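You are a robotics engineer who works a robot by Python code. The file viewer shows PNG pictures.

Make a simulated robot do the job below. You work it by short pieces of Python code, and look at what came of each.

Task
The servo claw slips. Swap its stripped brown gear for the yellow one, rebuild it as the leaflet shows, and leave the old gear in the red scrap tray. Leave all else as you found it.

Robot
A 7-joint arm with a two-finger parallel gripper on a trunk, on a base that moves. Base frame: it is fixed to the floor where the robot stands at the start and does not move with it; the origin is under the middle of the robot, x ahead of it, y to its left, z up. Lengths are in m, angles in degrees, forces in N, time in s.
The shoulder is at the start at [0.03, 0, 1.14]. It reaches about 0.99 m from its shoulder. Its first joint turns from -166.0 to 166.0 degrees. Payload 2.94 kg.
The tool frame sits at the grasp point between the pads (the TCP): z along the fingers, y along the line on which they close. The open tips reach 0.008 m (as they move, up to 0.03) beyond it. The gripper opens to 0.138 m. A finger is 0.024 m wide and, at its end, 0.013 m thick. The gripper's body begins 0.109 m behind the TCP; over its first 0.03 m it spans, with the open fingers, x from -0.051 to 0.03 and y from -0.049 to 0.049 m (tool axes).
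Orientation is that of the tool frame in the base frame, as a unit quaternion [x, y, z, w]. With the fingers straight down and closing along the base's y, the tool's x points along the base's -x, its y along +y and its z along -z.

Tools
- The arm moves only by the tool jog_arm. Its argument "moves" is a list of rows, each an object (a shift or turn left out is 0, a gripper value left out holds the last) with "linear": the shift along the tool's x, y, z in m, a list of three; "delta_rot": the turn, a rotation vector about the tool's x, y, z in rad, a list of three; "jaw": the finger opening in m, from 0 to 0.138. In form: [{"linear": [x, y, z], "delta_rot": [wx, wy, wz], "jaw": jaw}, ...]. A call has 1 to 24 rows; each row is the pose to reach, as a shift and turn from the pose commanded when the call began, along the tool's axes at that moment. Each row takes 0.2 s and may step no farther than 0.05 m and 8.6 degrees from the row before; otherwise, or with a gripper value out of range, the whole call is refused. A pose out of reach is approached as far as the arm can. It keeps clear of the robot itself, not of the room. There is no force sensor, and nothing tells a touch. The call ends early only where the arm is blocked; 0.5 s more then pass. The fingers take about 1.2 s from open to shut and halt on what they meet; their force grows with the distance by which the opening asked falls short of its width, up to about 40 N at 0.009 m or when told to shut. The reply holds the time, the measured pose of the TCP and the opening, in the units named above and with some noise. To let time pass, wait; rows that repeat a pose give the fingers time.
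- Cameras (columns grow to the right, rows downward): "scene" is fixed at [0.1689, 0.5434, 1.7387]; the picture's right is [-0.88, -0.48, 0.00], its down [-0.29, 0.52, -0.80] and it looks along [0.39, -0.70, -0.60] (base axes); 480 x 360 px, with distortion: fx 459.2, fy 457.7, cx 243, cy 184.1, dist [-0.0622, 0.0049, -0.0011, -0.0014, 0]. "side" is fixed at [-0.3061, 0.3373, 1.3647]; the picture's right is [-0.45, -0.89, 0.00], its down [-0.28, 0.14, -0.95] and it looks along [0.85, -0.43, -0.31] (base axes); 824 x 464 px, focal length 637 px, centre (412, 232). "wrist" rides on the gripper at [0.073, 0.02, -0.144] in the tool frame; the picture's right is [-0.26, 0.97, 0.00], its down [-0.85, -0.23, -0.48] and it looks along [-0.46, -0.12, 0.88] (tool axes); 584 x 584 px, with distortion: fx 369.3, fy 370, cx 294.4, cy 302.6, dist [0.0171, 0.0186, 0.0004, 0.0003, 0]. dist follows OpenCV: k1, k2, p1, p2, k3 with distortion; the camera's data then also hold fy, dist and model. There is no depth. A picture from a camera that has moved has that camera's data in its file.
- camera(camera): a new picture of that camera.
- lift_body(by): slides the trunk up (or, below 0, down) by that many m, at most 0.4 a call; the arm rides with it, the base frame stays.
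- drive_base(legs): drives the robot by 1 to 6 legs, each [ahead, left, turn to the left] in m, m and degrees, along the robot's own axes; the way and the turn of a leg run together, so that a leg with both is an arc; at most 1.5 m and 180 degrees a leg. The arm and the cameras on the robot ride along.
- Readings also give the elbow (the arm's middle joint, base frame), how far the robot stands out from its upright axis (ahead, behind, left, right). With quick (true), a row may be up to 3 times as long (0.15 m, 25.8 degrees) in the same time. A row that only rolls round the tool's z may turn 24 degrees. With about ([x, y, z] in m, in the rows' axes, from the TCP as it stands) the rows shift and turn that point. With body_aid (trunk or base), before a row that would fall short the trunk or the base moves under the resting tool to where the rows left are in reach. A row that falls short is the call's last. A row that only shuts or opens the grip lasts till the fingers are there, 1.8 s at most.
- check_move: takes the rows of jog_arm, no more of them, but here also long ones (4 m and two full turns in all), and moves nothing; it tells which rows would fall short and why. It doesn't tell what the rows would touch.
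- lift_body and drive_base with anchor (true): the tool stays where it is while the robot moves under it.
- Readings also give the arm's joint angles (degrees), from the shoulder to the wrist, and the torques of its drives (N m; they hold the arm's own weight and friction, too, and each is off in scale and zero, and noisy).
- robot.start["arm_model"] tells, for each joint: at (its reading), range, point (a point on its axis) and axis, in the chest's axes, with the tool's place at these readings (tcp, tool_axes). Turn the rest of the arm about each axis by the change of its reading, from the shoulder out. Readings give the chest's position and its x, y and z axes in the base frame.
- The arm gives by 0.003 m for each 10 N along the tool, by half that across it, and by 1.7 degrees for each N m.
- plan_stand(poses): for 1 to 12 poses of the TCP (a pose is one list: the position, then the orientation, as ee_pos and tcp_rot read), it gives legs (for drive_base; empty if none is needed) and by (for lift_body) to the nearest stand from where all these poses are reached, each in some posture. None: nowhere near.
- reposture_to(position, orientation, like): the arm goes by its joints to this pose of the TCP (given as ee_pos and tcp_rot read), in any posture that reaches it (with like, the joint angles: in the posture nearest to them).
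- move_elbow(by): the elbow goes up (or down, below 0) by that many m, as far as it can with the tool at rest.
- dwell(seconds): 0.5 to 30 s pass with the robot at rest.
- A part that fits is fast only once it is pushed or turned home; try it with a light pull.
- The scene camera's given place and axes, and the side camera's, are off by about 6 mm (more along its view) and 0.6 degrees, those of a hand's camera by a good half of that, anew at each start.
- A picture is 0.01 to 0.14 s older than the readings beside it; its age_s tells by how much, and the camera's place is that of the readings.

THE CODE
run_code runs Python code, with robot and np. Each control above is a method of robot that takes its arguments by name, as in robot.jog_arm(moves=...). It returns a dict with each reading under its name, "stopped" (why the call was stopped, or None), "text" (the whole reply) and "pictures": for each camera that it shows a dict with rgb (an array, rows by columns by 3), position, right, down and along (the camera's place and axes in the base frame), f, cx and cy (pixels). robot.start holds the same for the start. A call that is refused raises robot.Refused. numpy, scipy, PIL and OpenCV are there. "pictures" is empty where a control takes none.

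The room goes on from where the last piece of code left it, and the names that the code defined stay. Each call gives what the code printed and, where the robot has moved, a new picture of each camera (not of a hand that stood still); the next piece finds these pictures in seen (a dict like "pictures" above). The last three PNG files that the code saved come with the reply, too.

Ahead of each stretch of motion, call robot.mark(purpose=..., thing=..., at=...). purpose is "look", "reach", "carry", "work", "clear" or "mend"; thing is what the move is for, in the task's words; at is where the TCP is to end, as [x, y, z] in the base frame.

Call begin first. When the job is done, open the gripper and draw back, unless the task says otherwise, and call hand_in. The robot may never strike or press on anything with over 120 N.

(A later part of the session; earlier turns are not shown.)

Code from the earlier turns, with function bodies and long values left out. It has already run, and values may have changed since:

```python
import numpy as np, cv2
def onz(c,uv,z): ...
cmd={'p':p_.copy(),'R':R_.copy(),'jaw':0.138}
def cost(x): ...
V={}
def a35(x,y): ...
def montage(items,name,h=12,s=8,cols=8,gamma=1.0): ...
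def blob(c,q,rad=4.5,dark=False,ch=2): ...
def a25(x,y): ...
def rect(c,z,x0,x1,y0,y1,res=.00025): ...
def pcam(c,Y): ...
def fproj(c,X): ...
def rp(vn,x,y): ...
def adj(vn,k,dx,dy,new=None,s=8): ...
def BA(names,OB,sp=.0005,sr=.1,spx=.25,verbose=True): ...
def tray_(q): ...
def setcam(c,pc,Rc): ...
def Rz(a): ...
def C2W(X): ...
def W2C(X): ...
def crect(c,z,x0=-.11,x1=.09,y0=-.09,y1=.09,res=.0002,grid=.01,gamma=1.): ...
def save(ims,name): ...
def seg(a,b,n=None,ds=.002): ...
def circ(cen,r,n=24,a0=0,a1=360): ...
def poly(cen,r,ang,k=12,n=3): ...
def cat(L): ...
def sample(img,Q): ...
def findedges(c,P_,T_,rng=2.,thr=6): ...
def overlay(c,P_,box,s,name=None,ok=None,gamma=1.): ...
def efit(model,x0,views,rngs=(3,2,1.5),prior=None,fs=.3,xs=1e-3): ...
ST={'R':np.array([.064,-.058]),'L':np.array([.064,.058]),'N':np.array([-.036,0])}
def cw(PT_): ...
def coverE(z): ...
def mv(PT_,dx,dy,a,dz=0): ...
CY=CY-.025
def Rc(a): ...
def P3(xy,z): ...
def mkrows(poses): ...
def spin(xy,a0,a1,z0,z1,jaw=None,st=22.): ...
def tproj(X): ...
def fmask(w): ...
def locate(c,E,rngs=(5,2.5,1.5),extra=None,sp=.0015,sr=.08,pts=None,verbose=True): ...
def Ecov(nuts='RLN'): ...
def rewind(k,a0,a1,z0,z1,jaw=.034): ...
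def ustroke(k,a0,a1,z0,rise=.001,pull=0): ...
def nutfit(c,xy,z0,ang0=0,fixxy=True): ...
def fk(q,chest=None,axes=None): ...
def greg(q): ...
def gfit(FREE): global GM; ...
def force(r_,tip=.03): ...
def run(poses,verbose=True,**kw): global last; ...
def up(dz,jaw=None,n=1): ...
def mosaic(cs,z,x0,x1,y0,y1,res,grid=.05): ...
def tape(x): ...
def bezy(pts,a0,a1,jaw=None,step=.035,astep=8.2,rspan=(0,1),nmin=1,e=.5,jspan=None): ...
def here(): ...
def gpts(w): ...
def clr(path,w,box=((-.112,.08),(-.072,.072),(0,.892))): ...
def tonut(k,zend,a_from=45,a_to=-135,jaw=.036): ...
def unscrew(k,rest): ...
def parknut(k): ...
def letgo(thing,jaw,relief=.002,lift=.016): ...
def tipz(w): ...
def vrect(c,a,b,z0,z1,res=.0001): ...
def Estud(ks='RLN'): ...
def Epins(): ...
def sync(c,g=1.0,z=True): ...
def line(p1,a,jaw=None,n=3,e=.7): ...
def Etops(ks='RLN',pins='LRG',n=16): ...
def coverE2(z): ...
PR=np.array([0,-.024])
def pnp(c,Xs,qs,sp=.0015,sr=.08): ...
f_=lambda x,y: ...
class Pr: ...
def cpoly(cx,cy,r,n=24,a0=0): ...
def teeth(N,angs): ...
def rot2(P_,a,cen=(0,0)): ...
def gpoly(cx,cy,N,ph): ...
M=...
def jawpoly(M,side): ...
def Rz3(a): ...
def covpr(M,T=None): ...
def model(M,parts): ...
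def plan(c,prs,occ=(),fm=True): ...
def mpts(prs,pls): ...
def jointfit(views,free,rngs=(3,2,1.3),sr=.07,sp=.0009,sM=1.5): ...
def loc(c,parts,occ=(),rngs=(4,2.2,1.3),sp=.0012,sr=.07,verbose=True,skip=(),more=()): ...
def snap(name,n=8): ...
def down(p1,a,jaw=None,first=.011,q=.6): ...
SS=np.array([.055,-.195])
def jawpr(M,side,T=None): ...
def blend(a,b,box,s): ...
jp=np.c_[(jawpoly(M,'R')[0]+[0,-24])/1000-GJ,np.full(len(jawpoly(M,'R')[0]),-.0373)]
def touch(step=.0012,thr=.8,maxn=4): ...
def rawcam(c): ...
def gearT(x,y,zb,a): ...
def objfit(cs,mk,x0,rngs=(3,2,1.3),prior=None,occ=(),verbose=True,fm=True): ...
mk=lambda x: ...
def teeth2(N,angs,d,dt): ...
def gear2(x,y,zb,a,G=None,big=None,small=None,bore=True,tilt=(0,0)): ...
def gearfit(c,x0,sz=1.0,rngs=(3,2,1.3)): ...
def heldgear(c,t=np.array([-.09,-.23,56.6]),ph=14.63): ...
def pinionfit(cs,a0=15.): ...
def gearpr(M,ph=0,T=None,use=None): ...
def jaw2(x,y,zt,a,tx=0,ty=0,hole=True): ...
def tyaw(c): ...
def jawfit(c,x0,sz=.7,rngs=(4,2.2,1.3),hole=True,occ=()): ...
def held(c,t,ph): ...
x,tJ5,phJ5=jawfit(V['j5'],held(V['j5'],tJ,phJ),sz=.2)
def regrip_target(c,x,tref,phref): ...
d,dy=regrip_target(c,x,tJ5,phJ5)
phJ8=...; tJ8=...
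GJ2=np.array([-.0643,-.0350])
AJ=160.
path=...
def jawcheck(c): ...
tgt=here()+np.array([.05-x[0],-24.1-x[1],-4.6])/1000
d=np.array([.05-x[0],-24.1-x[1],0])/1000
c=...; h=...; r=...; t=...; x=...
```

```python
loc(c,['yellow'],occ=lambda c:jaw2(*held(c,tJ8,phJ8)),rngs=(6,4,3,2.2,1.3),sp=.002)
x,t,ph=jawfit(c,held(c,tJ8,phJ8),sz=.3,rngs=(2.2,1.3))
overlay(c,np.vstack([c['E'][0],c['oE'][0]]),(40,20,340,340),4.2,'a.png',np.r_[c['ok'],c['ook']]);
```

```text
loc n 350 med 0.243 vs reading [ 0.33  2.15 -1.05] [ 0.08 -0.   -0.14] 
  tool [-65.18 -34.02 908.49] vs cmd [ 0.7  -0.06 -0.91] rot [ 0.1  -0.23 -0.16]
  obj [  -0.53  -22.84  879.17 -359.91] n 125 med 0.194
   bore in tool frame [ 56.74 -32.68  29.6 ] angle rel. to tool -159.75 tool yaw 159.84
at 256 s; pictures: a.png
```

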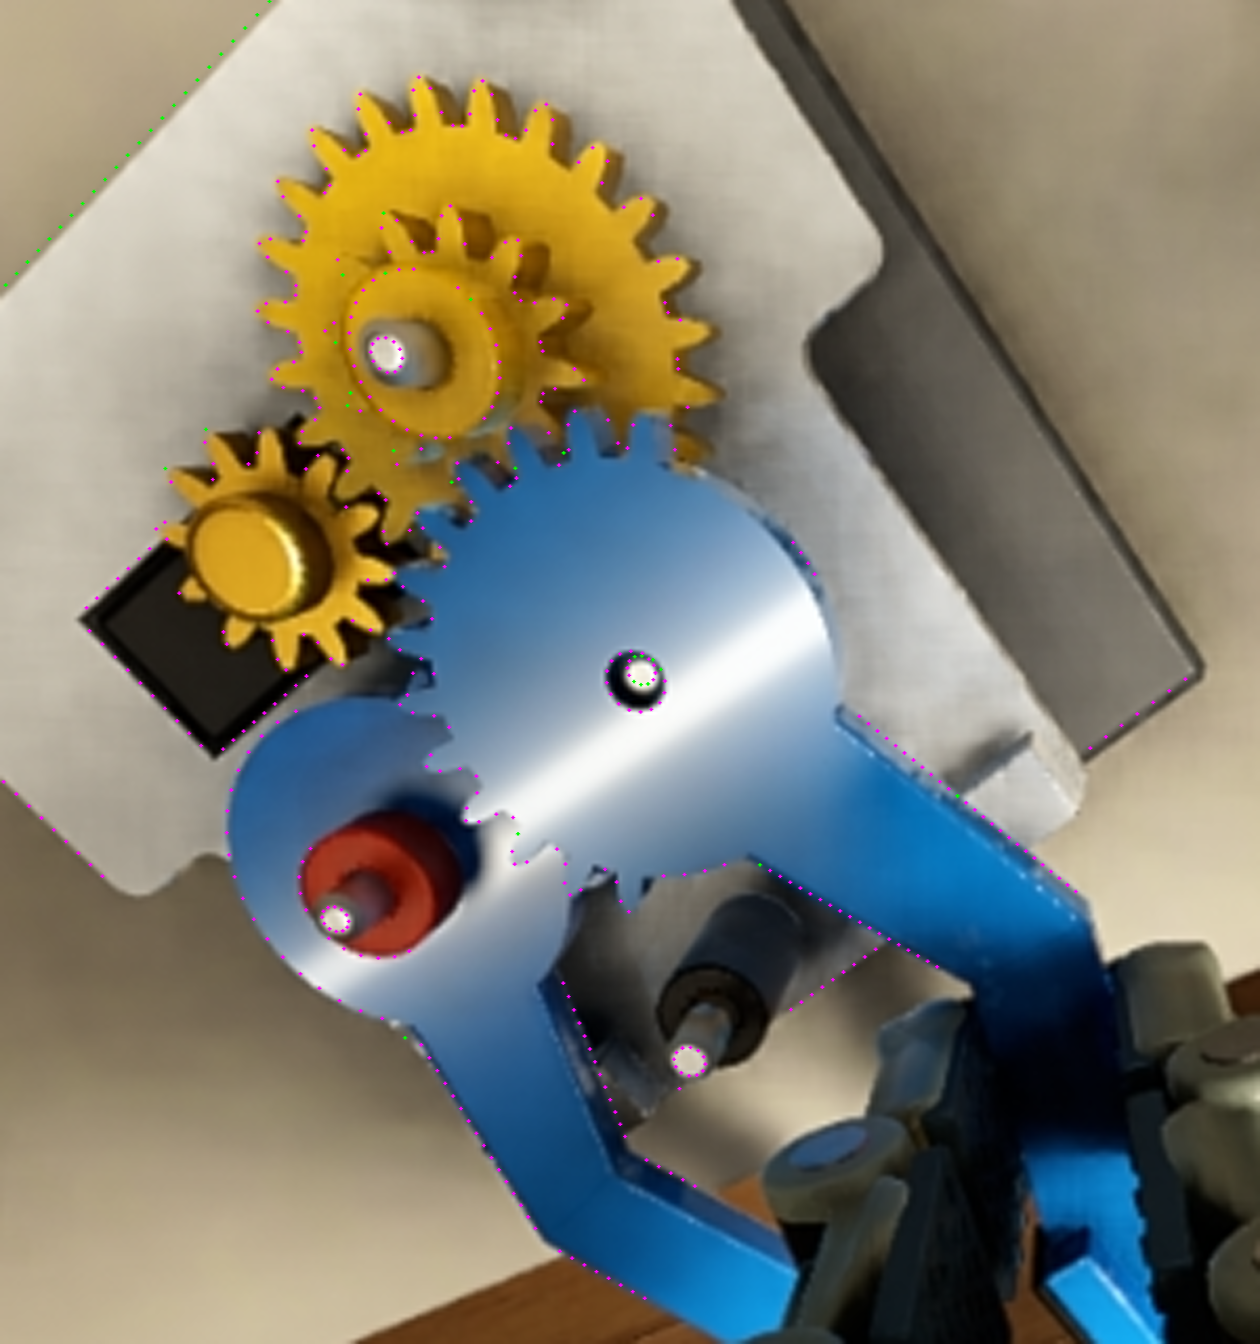

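```python
def jawcheck(c):
    loc(c,['brown'],occ=lambda c:jaw2(*held(c,tJ8,phJ8)),rngs=(5,3,2.2,1.3))
    return jawfit(c,held(c,tJ8,phJ8),sz=.3,rngs=(2.2,1.3))
for k in ['j9','j10','j11']:
    x,t,ph=jawcheck(V[k]); objfit([V[k]],lambda x:gear2(x[0],x[1],M['zm'],x[2],bore=False),[36,-24,.3],rngs=(2,1.3),occ=model(M,[])+jaw2(*x))
q=blob(c,fproj(c,P3(PR,.8787)),rad=5.5,ch=0); print('pin top',W2C(onz(c,q,.8787))*1000)
```

```text
loc n 243 med 0.076 vs reading [ 0.98 -0.6   0.22] [-0.02 -0.04 -0.07] 
  tool [-63.27 -36.49 922.35] vs cmd [ 1.03 -1.49  0.35] rot [ 0.08 -0.17 -0.09]
  obj [   1.34  -25.26  893.02 -359.82] n 124 med 0.173
   bore in tool frame [ 56.76 -32.67  29.54] angle rel. to tool -159.73 tool yaw 159.91
  obj [ 36.61 -24.3    0.49] n 133 med 0.092
  loc n 243 med 0.066 vs reading [ 0.68 -0.86  0.14] [-0.02 -0.05  0.01] 
  tool [-64.05 -35.37 917.51] vs cmd [ 1.47 -1.45  0.11] rot [ 0.07 -0.23 -0.13]
  obj [   0.59  -24.18  888.24 -359.89] n 124 med 0.166
   bore in tool frame [ 56.75 -32.68  29.55] angle rel. to tool -159.76 tool yaw 159.87
  obj [ 36.58 -24.28   0.42] n 140 med 0.164
  loc n 236 med 0.09 vs reading [0.96 1.78 0.04] [ 0.02 -0.03 -0.05] 
  tool [-64.87 -34.68 909.57] vs cmd [ 1.   -0.72  0.17] rot [ 0.04 -0.22 -0.07]
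  obj [  -0.25  -23.44  880.21 -359.83] n 123 med 0.193
   bore in tool frame [ 56.74 -32.69  29.62] angle rel. to tool -159.76 tool yaw 159.93
  obj [ 36.63 -24.25   0.47] n 147 med 0.138
pin top [ -0.2503 -24.1229 878.7   ]
at 256 s; pictures: none, as the robot has not moved
```

```python
r=run(down(here()+np.array([.3,-.6,-11.8])/1000,AJ,first=.004)); c=snap('j12'); x,t,ph=jawcheck(c)
overlay(c,None,(100,90,280,270),6,'a.png');
```

```text
#104 t 256.7 cmd [-65.6 -34.6 897.6] err [-0.5  1.7 -0.2] rerr [ 0.1  -0.31  0.03] w 0.017 F [-0.3 -0.1  1.1] M [-0.    0.03  0.03] q3,7 54.2 -83.3 
  loc n 239 med 0.135 vs reading [0.65 0.68 1.06] [-0.01 -0.04  0.01] 
  tool [-64.68 -34.72 897.9 ] vs cmd [ 0.89 -0.16  0.3 ] rot [ 0.05 -0.24 -0.12]
  obj [  -0.03  -23.53  868.62 -359.8 ] n 113 med 0.222
   bore in tool frame [ 56.75 -32.68  29.56] angle rel. to tool -159.68 tool yaw 159.88
at 257 s; pictures: scene, wrist, side, a.png
```

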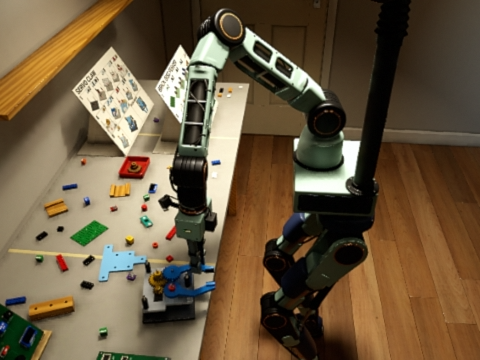

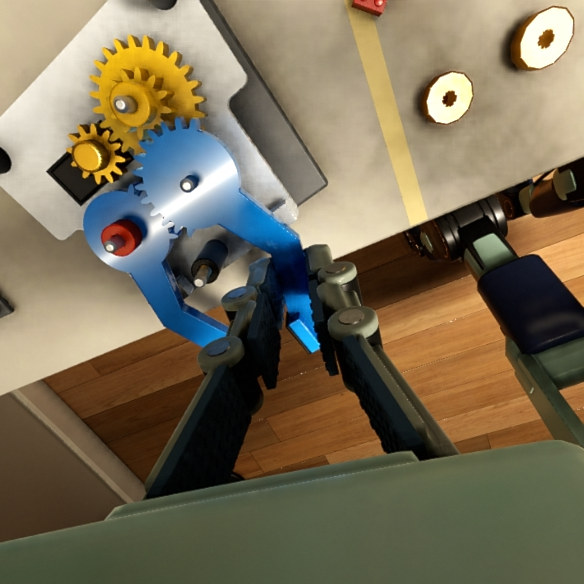

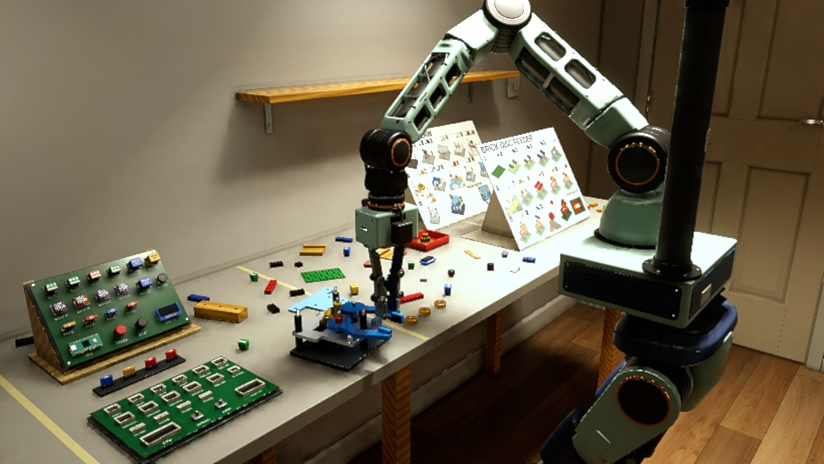

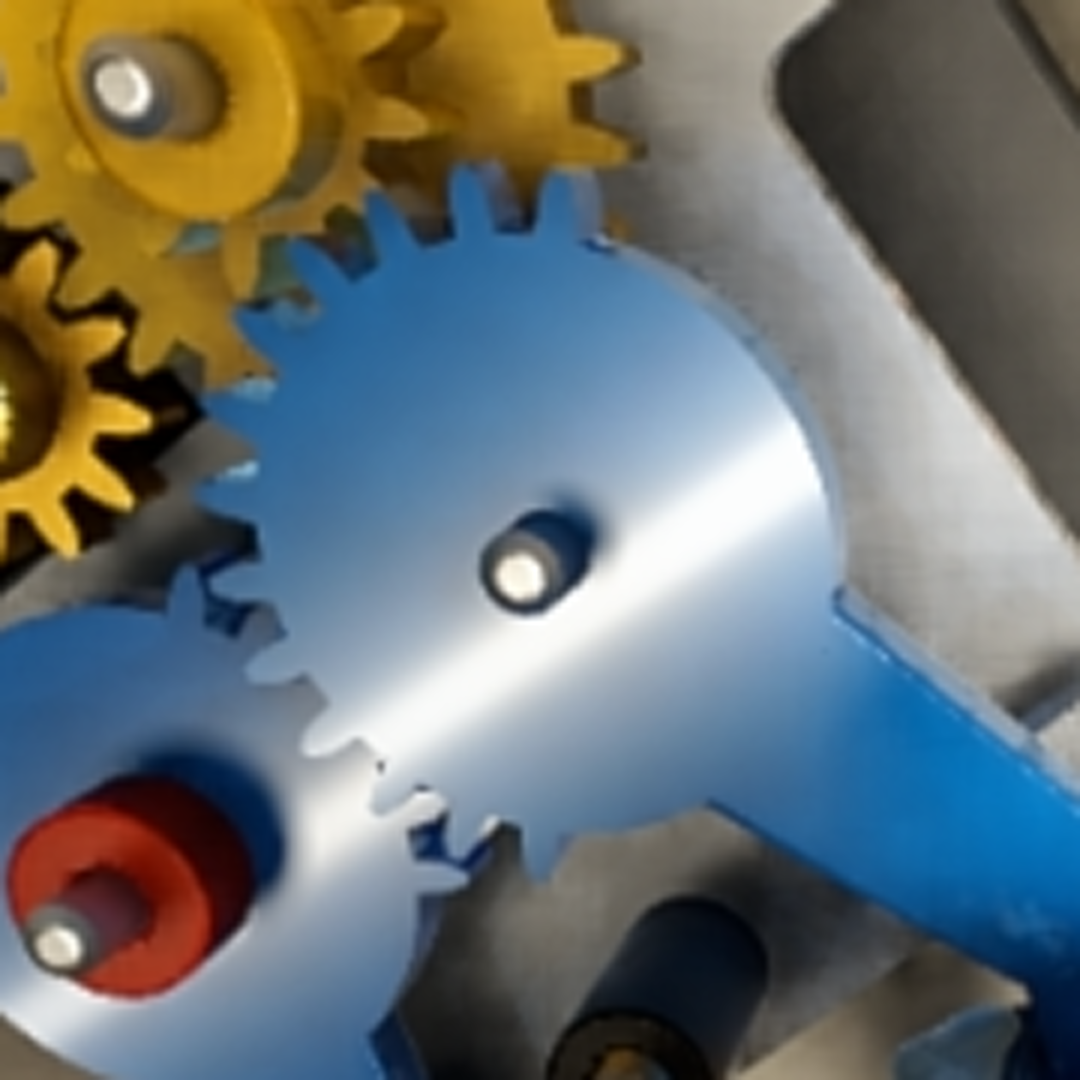

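```python
h=here()+np.array([.05,-.65,0])/1000
r=run([(C2W(h+[0,0,-dz]),Rc(AJ),None) for dz in(0,.001,.0025,.004,.0045,.0045)]); c=snap('j13'); x,t,ph=jawcheck(c)
if force(r)[0][2]<2.5 and abs(t[2]-29.56)<.5:
    h=here(); dz0=(x[2]-M['zj']+.2)/1000
    r=run([(C2W(h+[0,0,-dz0*f]),Rc(AJ),None) for f in(.3,.6,.85,1,1)]); c=snap('j14'); x,t,ph=jawcheck(c)
save([overlay(c,None,(70,90,280,300),4),blend(V['j2'],c,(70,90,280,300),4)],'a.png')
```

```text
#105 t 258.0 cmd [-65.5 -35.2 893.1] err [ 0.3 -0.2  1.4] rerr [-0.   -0.26  0.03] w 0.017 F [0.5 0.2 0.5] M [-0.02  0.06  0.04] q3,7 53.8 -83.0 
  loc n 234 med 0.164 vs reading [1.62 0.03 0.4 ] [-0.01 -0.07 -0.02] 
  tool [-64.92 -35.69 893.36] vs cmd [ 0.6  -0.48  0.26] rot [ 0.12 -0.2  -0.08]
  obj [  -0.31  -24.42  864.11 -359.72] n 120 med 0.211
   bore in tool frame [ 56.73 -32.68  29.5 ] angle rel. to tool -159.63 tool yaw 159.92
#106 t 259.1 cmd [-65.5 -35.2 887.6] err [-2.6  0.8  1.3] rerr [-0.   -0.26  0.03] w 0.017 F [-0.3  0.2  1. ] M [0.01 0.01 0.1 ] q3,7 53.1 -82.6 
  loc n 223 med 0.164 vs reading [1.16 0.53 0.61] [ 0.02  0.   -0.08] 
  tool [-65.02 -36.02 887.33] vs cmd [ 0.5  -0.81 -0.24] rot [ 0.12 -0.25 -0.13]
  obj [  -0.37  -24.74  858.13 -359.78] n 120 med 0.19
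   bore in tool frame [ 56.72 -32.75  29.5 ] angle rel. to tool -159.65 tool yaw 159.87
at 259 s; pictures: scene, wrist, side, a.png
```

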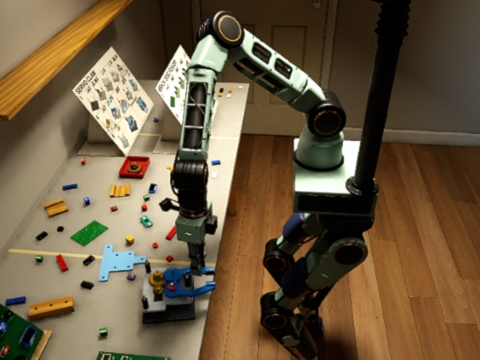

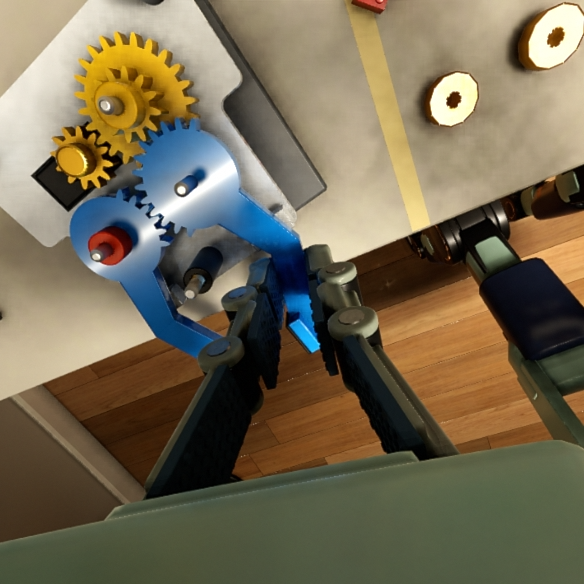

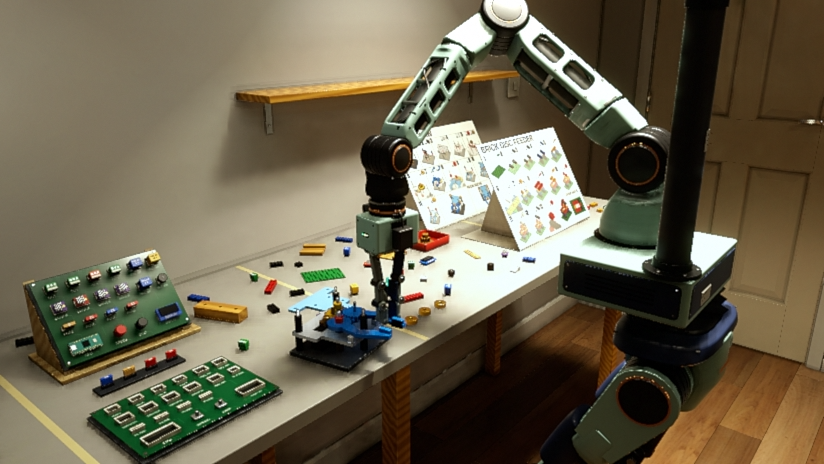

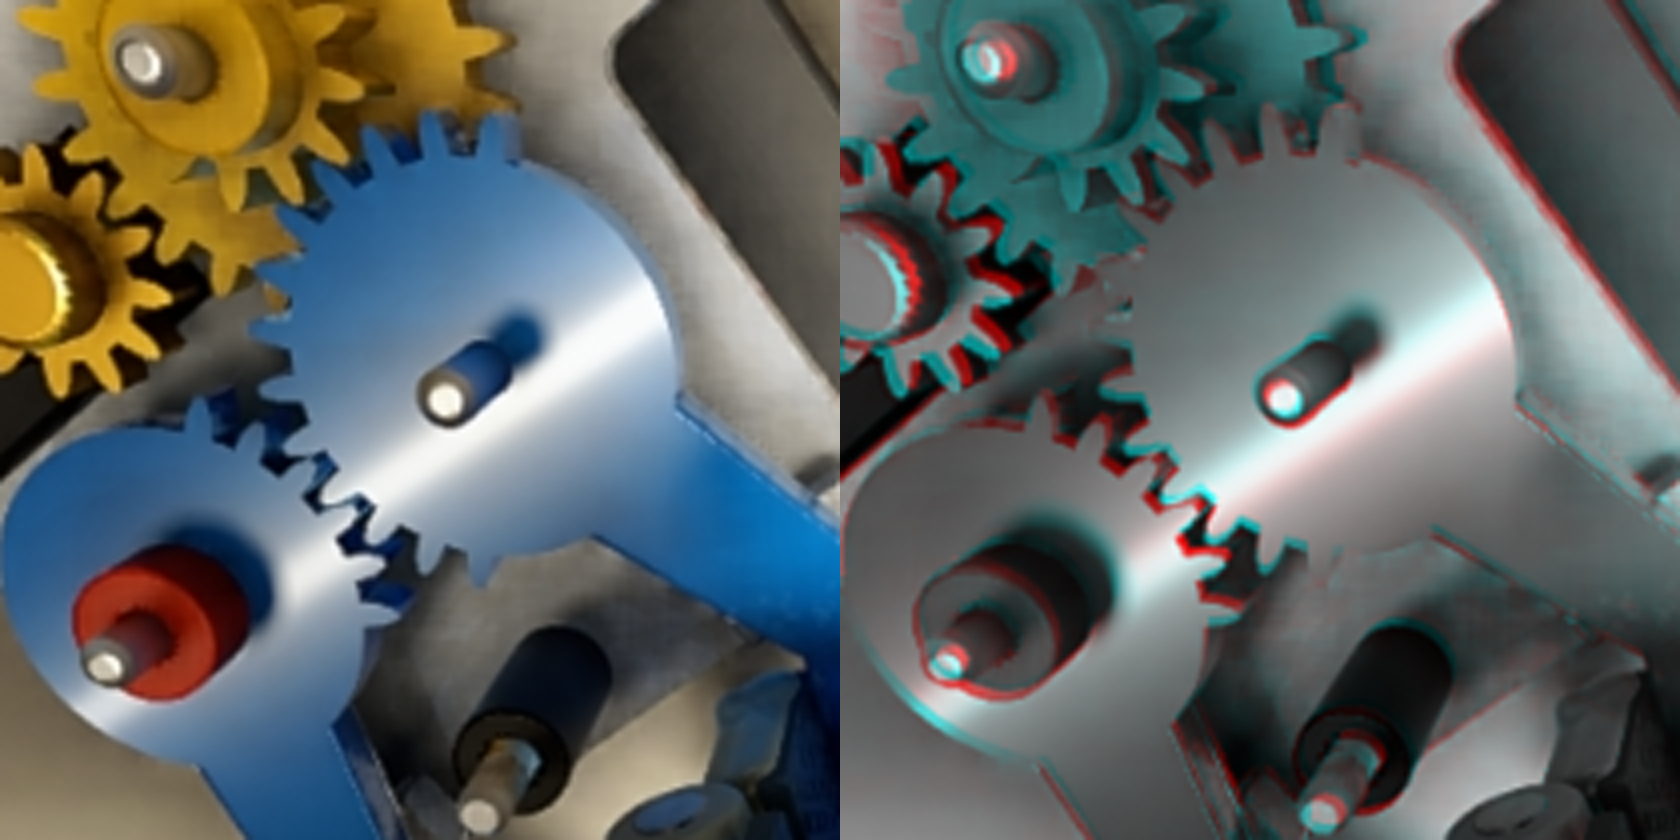

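```python
robot.mark(purpose='clear',thing='right blue jaw',at=[float(a) for a in cmd['p']+[0,0,.03]])
h=here()+np.array([.3,.55,.2])/1000
r=run([(C2W(h),Rc(AJ),None),(C2W(h),Rc(AJ),None),(C2W(h),Rc(AJ),.026)]+[(C2W(h+[0,0,dz]),Rc(AJ),None) for dz in(.008,.02,.034)]); c=snap('j15')
loc(c,['brown'],occ=jawpr(M,'R')); objfit([c],lambda x:jaw2(*x,hole=False),[0,-24,M['zj'],.2],rngs=(2,1.3),occ=model(M,['brown']))
overlay(c,None,(60,40,360,340),4,'a.png')
h=here()
path=bezy([h,h+[0,0,.04],[*SS,.99],[*SS,.91],[*SS,.862]],AJ,90,.026)+[(P3(SS,z),Rc(90),None) for z in(.857,.8553,.855)]
print(len(path),clr(path,.026,box=((-.112,.077),(-.072,.072),(0,.884))))
robot.mark(purpose='reach',thing='right red spacer',at=[float(a) for a in P3(SS,.832)])
r=run(path); c=rawcam(snap('sp4'))
def spc(x,y,zt): return [Pr(cpoly(x,y,7.8,32),zt-10.5,zt,name='sp',topall=True,bot=False),Pr(cpoly(x,y,3.3,16),zt-.05,zt,name='bore')]
def spfit(c,x0,sz=.3,rngs=(4,2.2,1.3)):
    z0=x0[2]; x,med,n=objfit([c],lambda x:spc(*x),x0,rngs=rngs,prior=lambda x:np.array([(x[2]-z0)/sz*.6]))
    t=c['tR'].T@(C2W(x[:3]/1000)-c['tp'])*1000; print('   in tool frame',np.round(t,2)); return x,t
rawcam(V['sp3']); x3,tS=spfit(V['sp3'],held(V['sp3'],[1,0,27.6],0)[:3],sz=.1)
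x,t=spfit(c,held(c,[1,0,27.6+23.2],0)[:3],sz=.5)
save([overlay(V[k],V[k]['oE'][0],(255,215,335,300),8,None,V[k]['ook']) for k in['sp3','sp4']],'b.png')
```

```text
#107 t 260.9 cmd [-65.2 -34.7 921.8] err [-1.5  0.4  1.1] rerr [ 0.1  -0.31  0.03] w 0.0266 F [-0.3 -0.2  1.4] M [0.01 0.01 0.09] q3,7 56.5 -85.2 
  loc n 268 med 0.172 vs reading [0.21 0.96 0.29] [ 0.02  0.   -0.14] 
  tool [-64.62 -35.73 922.16] vs cmd [ 0.6  -1.07  0.38] rot [ 0.16 -0.23 -0.11]
  obj [ -0.36 -24.24 858.21   0.07] n 103 med 0.08
13 [ 15  25  33  37  50  68  87  97 104 108 106 105 105]
#108 t 263.7 cmd [  55. -195.  855.] err [-1.2  0.3  1.2] rerr [ 0.05 -0.1  -0.1 ] w 0.0266 F [-0.1  0.1  0.4] M [-0.02  0.05  0.01] q3,7 35.6 -47.2 
  obj [  55.31 -197.4   802.25] n 22 med 0.242
   in tool frame [ 1.25 -0.1  27.6 ]
  obj [  55.77 -197.83  805.38] n 44 med 0.179
   in tool frame [ 1.8  -1.36 50.63]
at 264 s; pictures: scene, wrist, side, a.png, b.png
```

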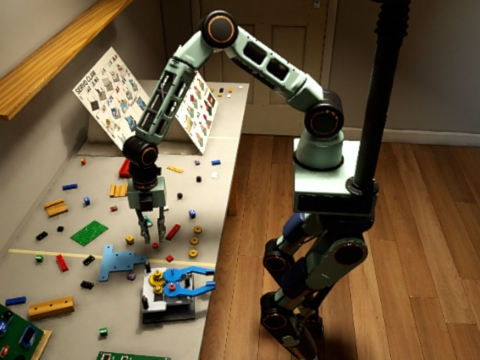

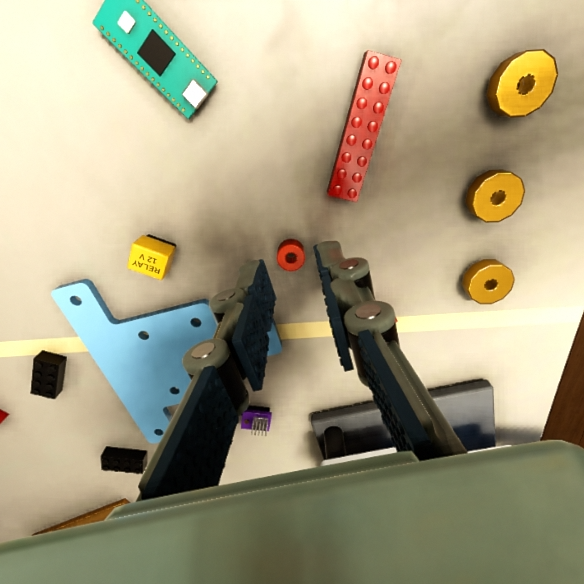

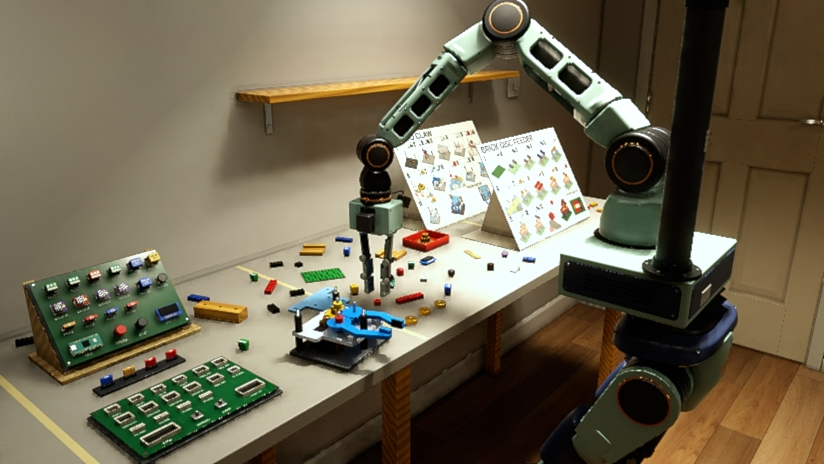

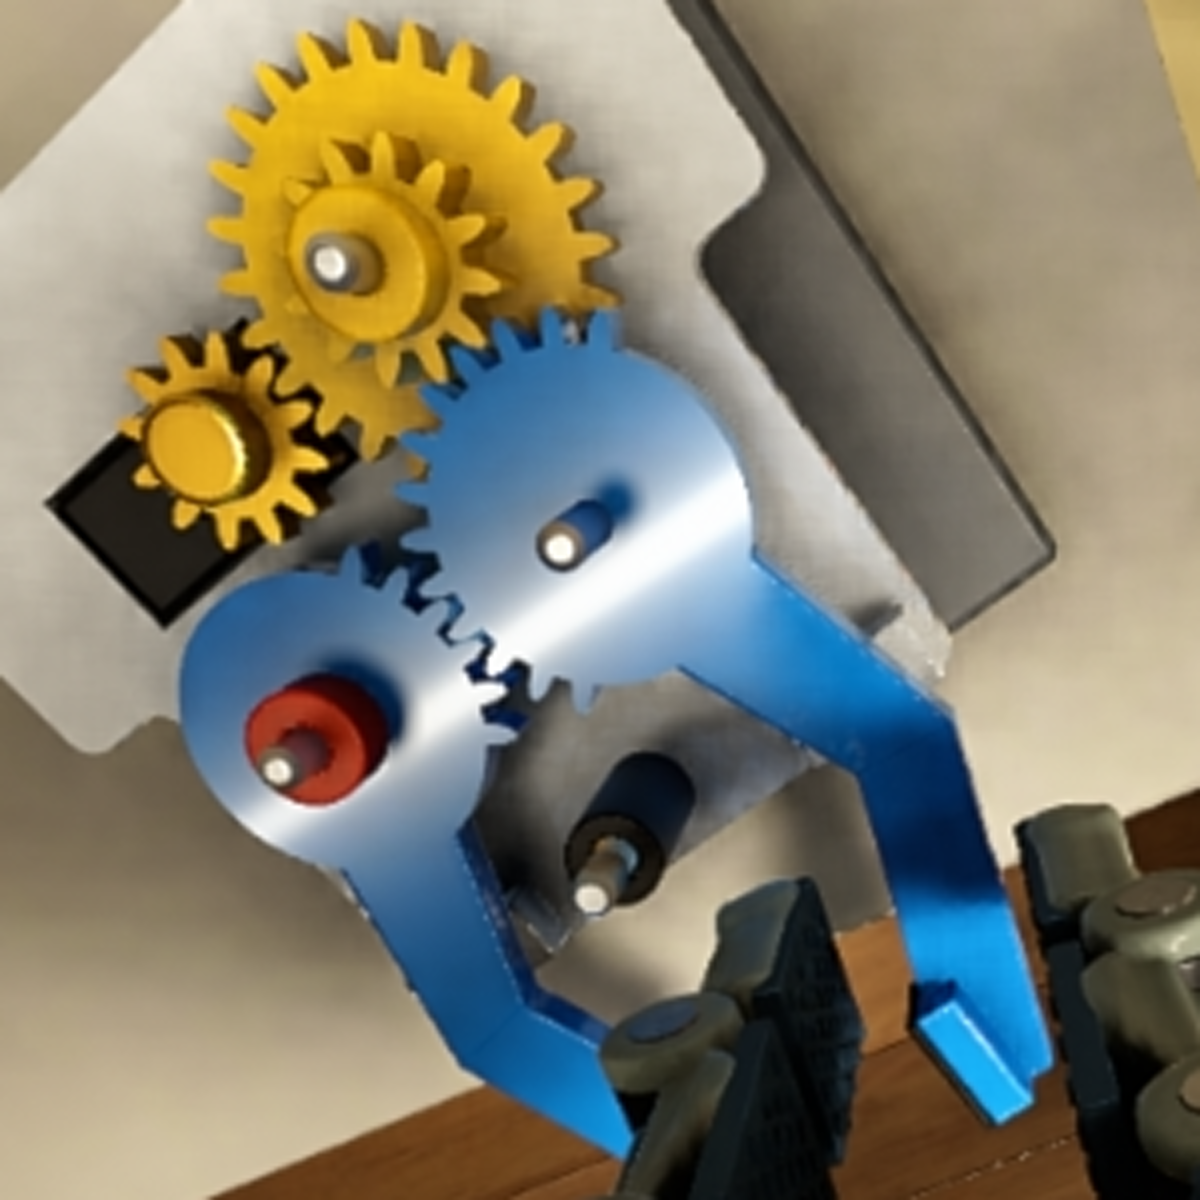

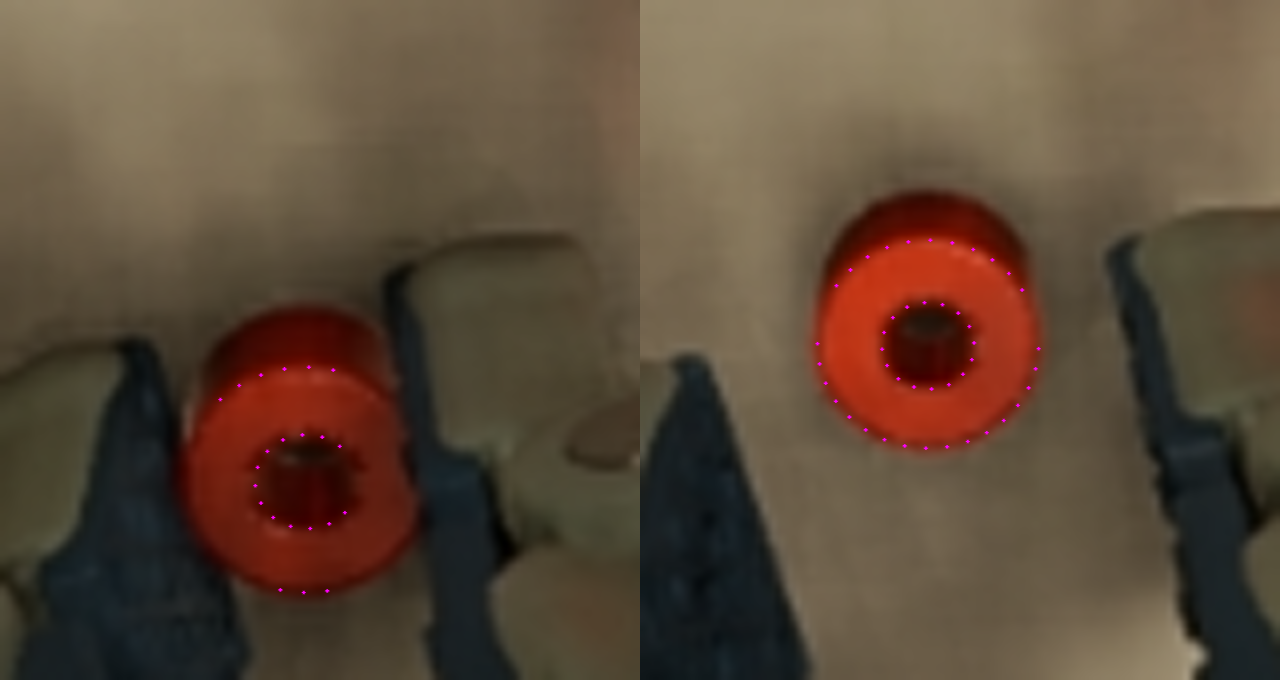

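```python
import inspect
print(M); print(tS, PR, ST)
for k in ['sp0','sp2','sp4']:
    c=V[k]; print(k, np.round(W2C(c['cp'])*1000,2), np.round(W2C(c['tp'])*1000,2), tyaw(c), c['w'])
print(list(V.keys()))
from PIL import Image
Image.fromarray(np.hstack([np.clip(V[k]['rgb'],0,255).astype(np.uint8) for k in ['sp2','sp4']])).save('a.png')
```

```text
{'zm': 840.5434287879846, 'xr': 74.13947923682737, 'yw': 68.08496259432285, 'xn': 17.86983100150844, 'yn': 52.093551017863355, 'xf': -46.90514104220263, 'wx0': 25.336963935878206, 'wx1': 46.85643270463227, 'wy1': 42.78663831807395, 'zb': 802.323822433446, 'xbf': -48.526885970849605, 'yb': 72.2565398875907, 'xbr': 76.00353966094417, 'zj': 858.7845149905718, 'rd': 21.353034423695558, 'ay': 39.1466637375684, 'Kx': -49.96479384724897, 'Ky': 48.19026661868353, 'Ty': 29.74617610137718, 'by': 21.04806009248556, 'kx': -48.183466546318435, 'ky': 32.25806375433643, 'ty': 19.1554619996202, 'zs': 869.761196836787, 'rs': 7.9500359745154, 'zp': 858.0, 'zh': 867.6484378721588, 'zg': 848.9569839357597, 'zc': 876.6, 'zpin': 878.6647508266632, 'zst': 884.2778486211866, 'zblk': 866.0, 'aL': 0.0, 'aR': 0.0, 'tj': 7.93759311966513, 'aG': 0.4068207658106303}
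[ 1.2452 -0.102  27.5996] [ 0.    -0.024] {'R': array([ 0.064, -0.058]), 'L': array([0.064, 0.058]), 'N': array([-0.036,  0.   ])}
sp0 [  0. -24. 924.] [ -0.93 -23.96 922.86] -0.029558810119446832 0.0268
sp2 [  0.  -24.  896.8] [  0.97 -24.27 897.36] 0.015883550441266436 0.0161
sp4 [  55. -195.  855.] [  54.46 -196.12  856.01] 89.89427742408515 0.0266
['gear1', 'claw1', 'claw2', 'claw3', 'nR0', 'nR1', 'nR2', 'nR3', 'nR4', 'nR5', 'nR6', 'nR7', 'nR8', 'nR9', 'nR_t5', 'setR', 'nN0', 'nN_t1', 'nN_t5', 'setN', 'nL0', 'nL_t1', 'nL_t5', 'setL', 'cov0', 'cov1', 'cov2', 'cov3', 'cov4', 'in1', 'sp0', 'sp1', 'sp2', 'sp3', 'j0', 'j1', 'j2', 'j3', 'j4', 'j5', 'b0', 'b1', 'b2', 'b3', 't0', 't1', 'y0', 'y1', 'y2', 'y3', 'y4', 'y5', 'y6', 'y7', 'y8', 'j6', 'j7', 'j8', 'j9', 'j10', 'j11', 'j12', 'j13', 'j14', 'j15', 'sp4']
at 264 s; pictures: a.png
```

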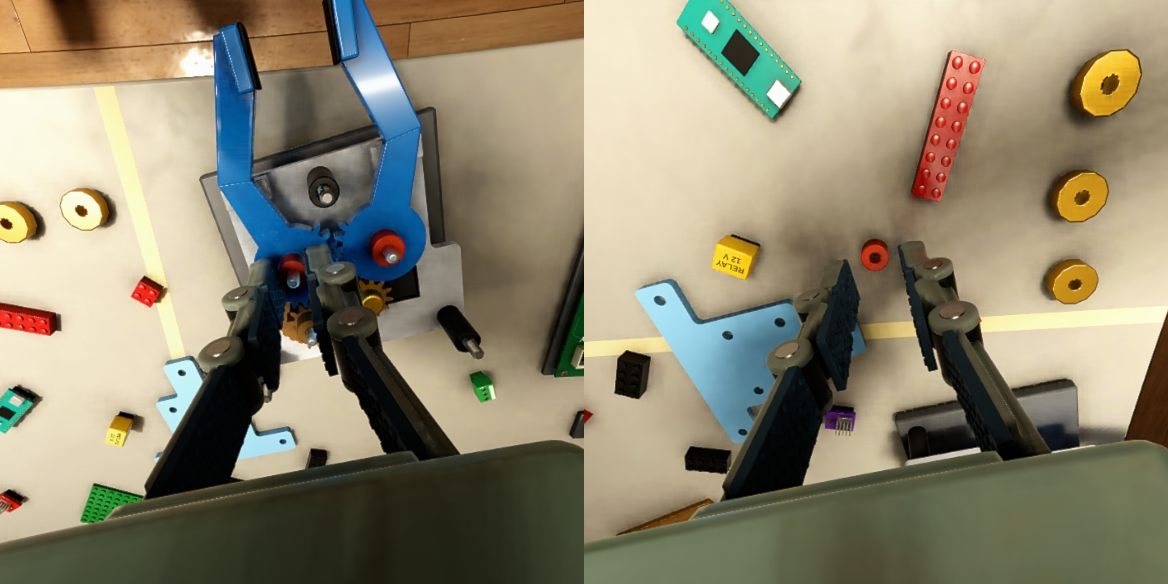

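```python
tgt=[.0561,-.1973,.8325]
robot.mark(purpose='reach',thing='right red spacer',at=[float(a) for a in C2W(tgt)])
r=run(down(tgt,90,.026)+[(C2W(tgt),Rc(90),.006)])
c=snap('sp5'); rawcam(c)
x,t=spfit(c,[*W2C(c['tp'])[:2]*1000,805.2])
Image.fromarray(np.clip(c['rgb'],0,255).astype(np.uint8)[180:380,200:400]).resize((800,800),Image.LANCZOS).save('a.png')
```

```text
#109 t 265.6 cmd [  56.1 -197.3  832.5] err [-0.6  1.5  0.5] rerr [ 0.05 -0.1  -0.1 ] w 0.0161 F [-0.2  0.2 -0.5] M [-0.02 -0.02  0.01] q3,7 33.8 -46.3 
  obj [  55.49 -197.26  805.19] n 20 med 0.194
   in tool frame [ 0.5   0.03 27.4 ]
at 266 s; pictures: scene, wrist, side, a.png
```

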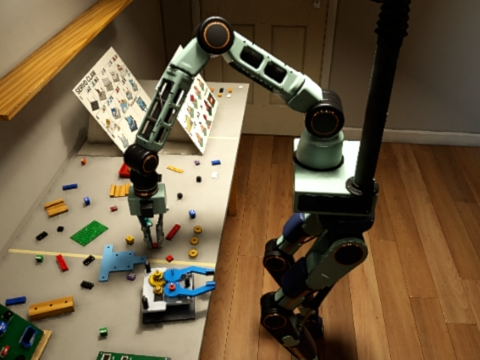

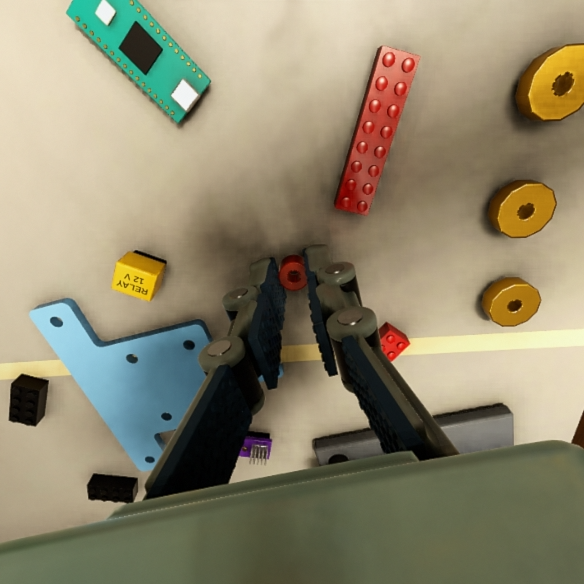

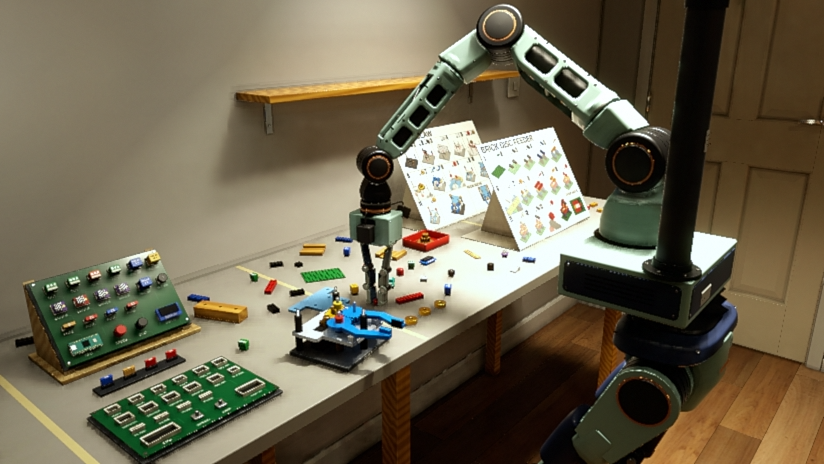

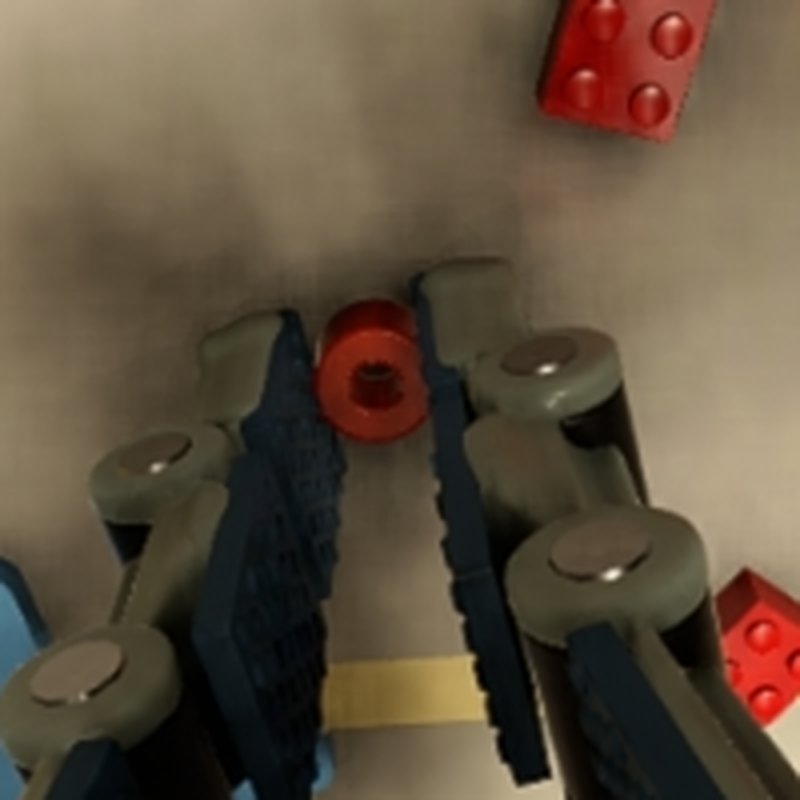

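```python
h=here(); E_=[.0005,-.024]
path=bezy([h,[h[0],h[1],.89],[h[0],h[1],.96],[*E_,.985],[*E_,.95],[*E_,.929]],90,0,None,rspan=(.12,.95))
path+=[(P3(E_,.925),Rc(0),None),(P3(E_,.9232),Rc(0),None),(P3(E_,.9225),Rc(0),None),(P3(E_,.9225),Rc(0),None)]
print(len(path),clr(path,.016,box=((-.112,.08),(-.072,.072),(0,.885))))
robot.mark(purpose='carry',thing='right red spacer',at=[float(a) for a in P3(PR,.8974)])
r=run(path)
c=snap('sp6'); 
def spocc(t): 
    return lambda c: spc(*(W2C(c['tp']+c['tR']@np.array(t)/1000)*1000))[:1]
loc(c,['jaw','brown'],occ=spocc(t))
x0=W2C(c['tp']+c['tR']@np.array(t)/1000)*1000
x,t6=spfit(c,x0)
Image.fromarray(np.clip(c['rgb'],0,255).astype(np.uint8)[180:380,200:400]).resize((800,800),Image.LANCZOS).save('a.png')
```

```text
18 [ 98 106 100  89  77  62  45  34  34  36  35  29  18   7   3   1   0   0]
#110 t 269.3 cmd [  0.5 -24.  922.5] err [-1.9  0.3  0.4] rerr [ 0.37 -0.36  0.13] w 0.0161 F [-0.2  0.2  0.9] M [0.   0.04 0.05] q3,7 20.5 46.5 
  loc n 312 med 0.175 vs reading [-0.37 -0.16 -0.43] [-0.08 -0.05 -0.12] 
  tool [ -0.24 -23.65 921.77] vs cmd [-0.74  0.35 -0.73] rot [ 0.23 -0.48  0.11]
  obj [ -0.52 -23.44 894.37] n 14 med 0.13
   in tool frame [ 0.52  0.11 27.39]
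at 269 s; pictures: scene, wrist, side, a.png
```

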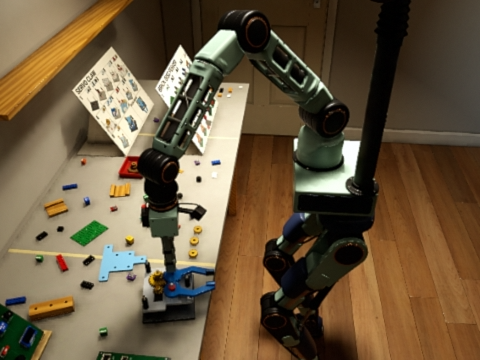

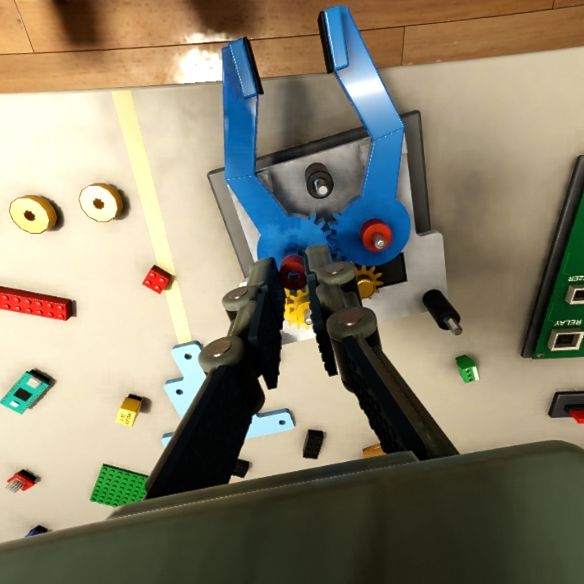

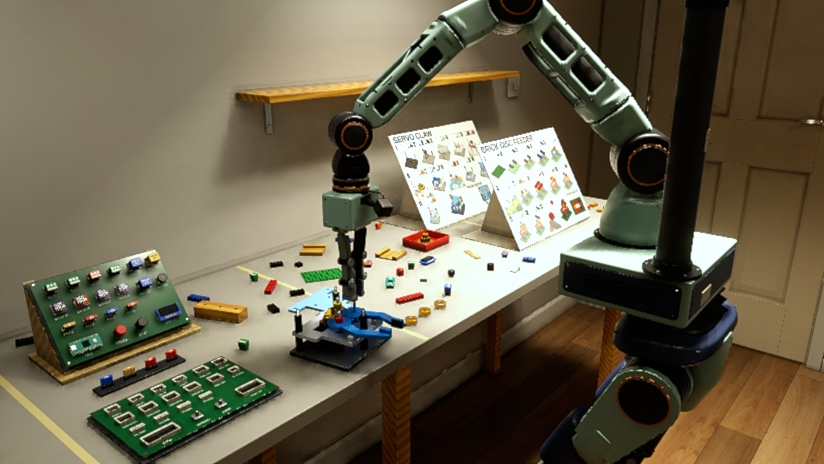

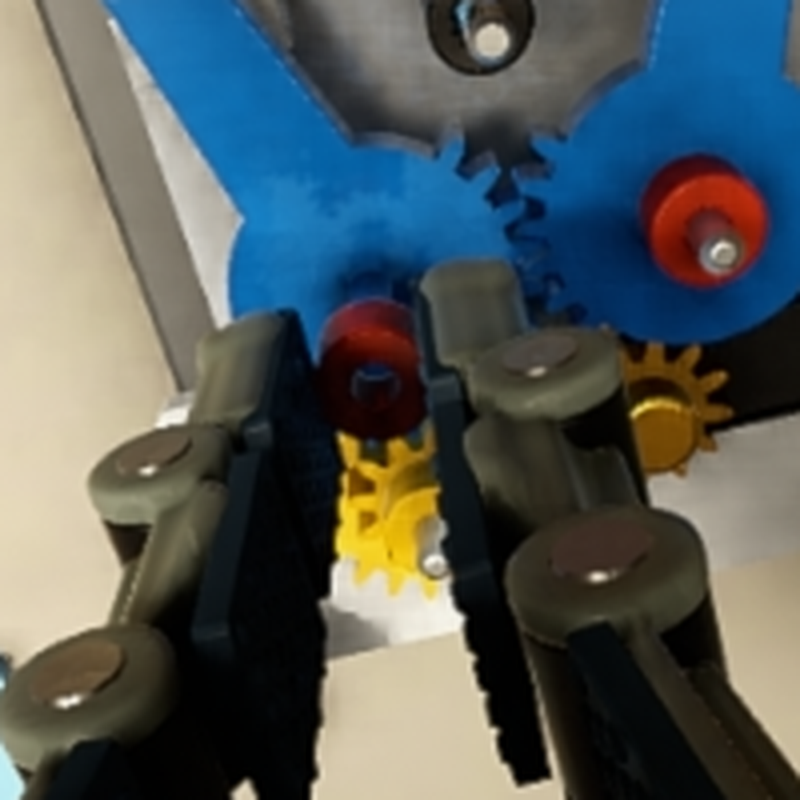

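```python
E_=[.0008,-.0246]
r=run([(P3(E_,z),Rc(0),None) for z in (.920,.918,.916,.914,.9115,.9115)])
c=snap('sp7'); loc(c,['jaw','brown'],occ=spocc(t))
x0=W2C(c['tp']+c['tR']@np.array(t)/1000)*1000
x,t7=spfit(c,x0)
Image.fromarray(np.clip(c['rgb'],0,255).astype(np.uint8)[180:380,200:400]).resize((800,800),Image.LANCZOS).save('a.png')
```

```text
#111 t 270.7 cmd [  0.8 -24.6 911.5] err [0.6 1.4 6.7] rerr [ 0.12 -0.4   0.24] w 0.0161 F [-0.5 -0.1 13.3] M [0.   0.02 0.04] q3,7 20.3 46.4 
  loc n 315 med 0.214 vs reading [ 0.23 -0.99 -0.32] [-0.09 -0.06 -0.13] 
  tool [  1.2  -23.18 918.21] vs cmd [0.4  1.42 6.71] rot [ 0.11 -0.31  0.1 ]
  obj [  0.86 -23.01 890.82] n 16 med 0.071
   in tool frame [ 0.5   0.11 27.39]
at 271 s; pictures: scene, wrist, side, a.png
```

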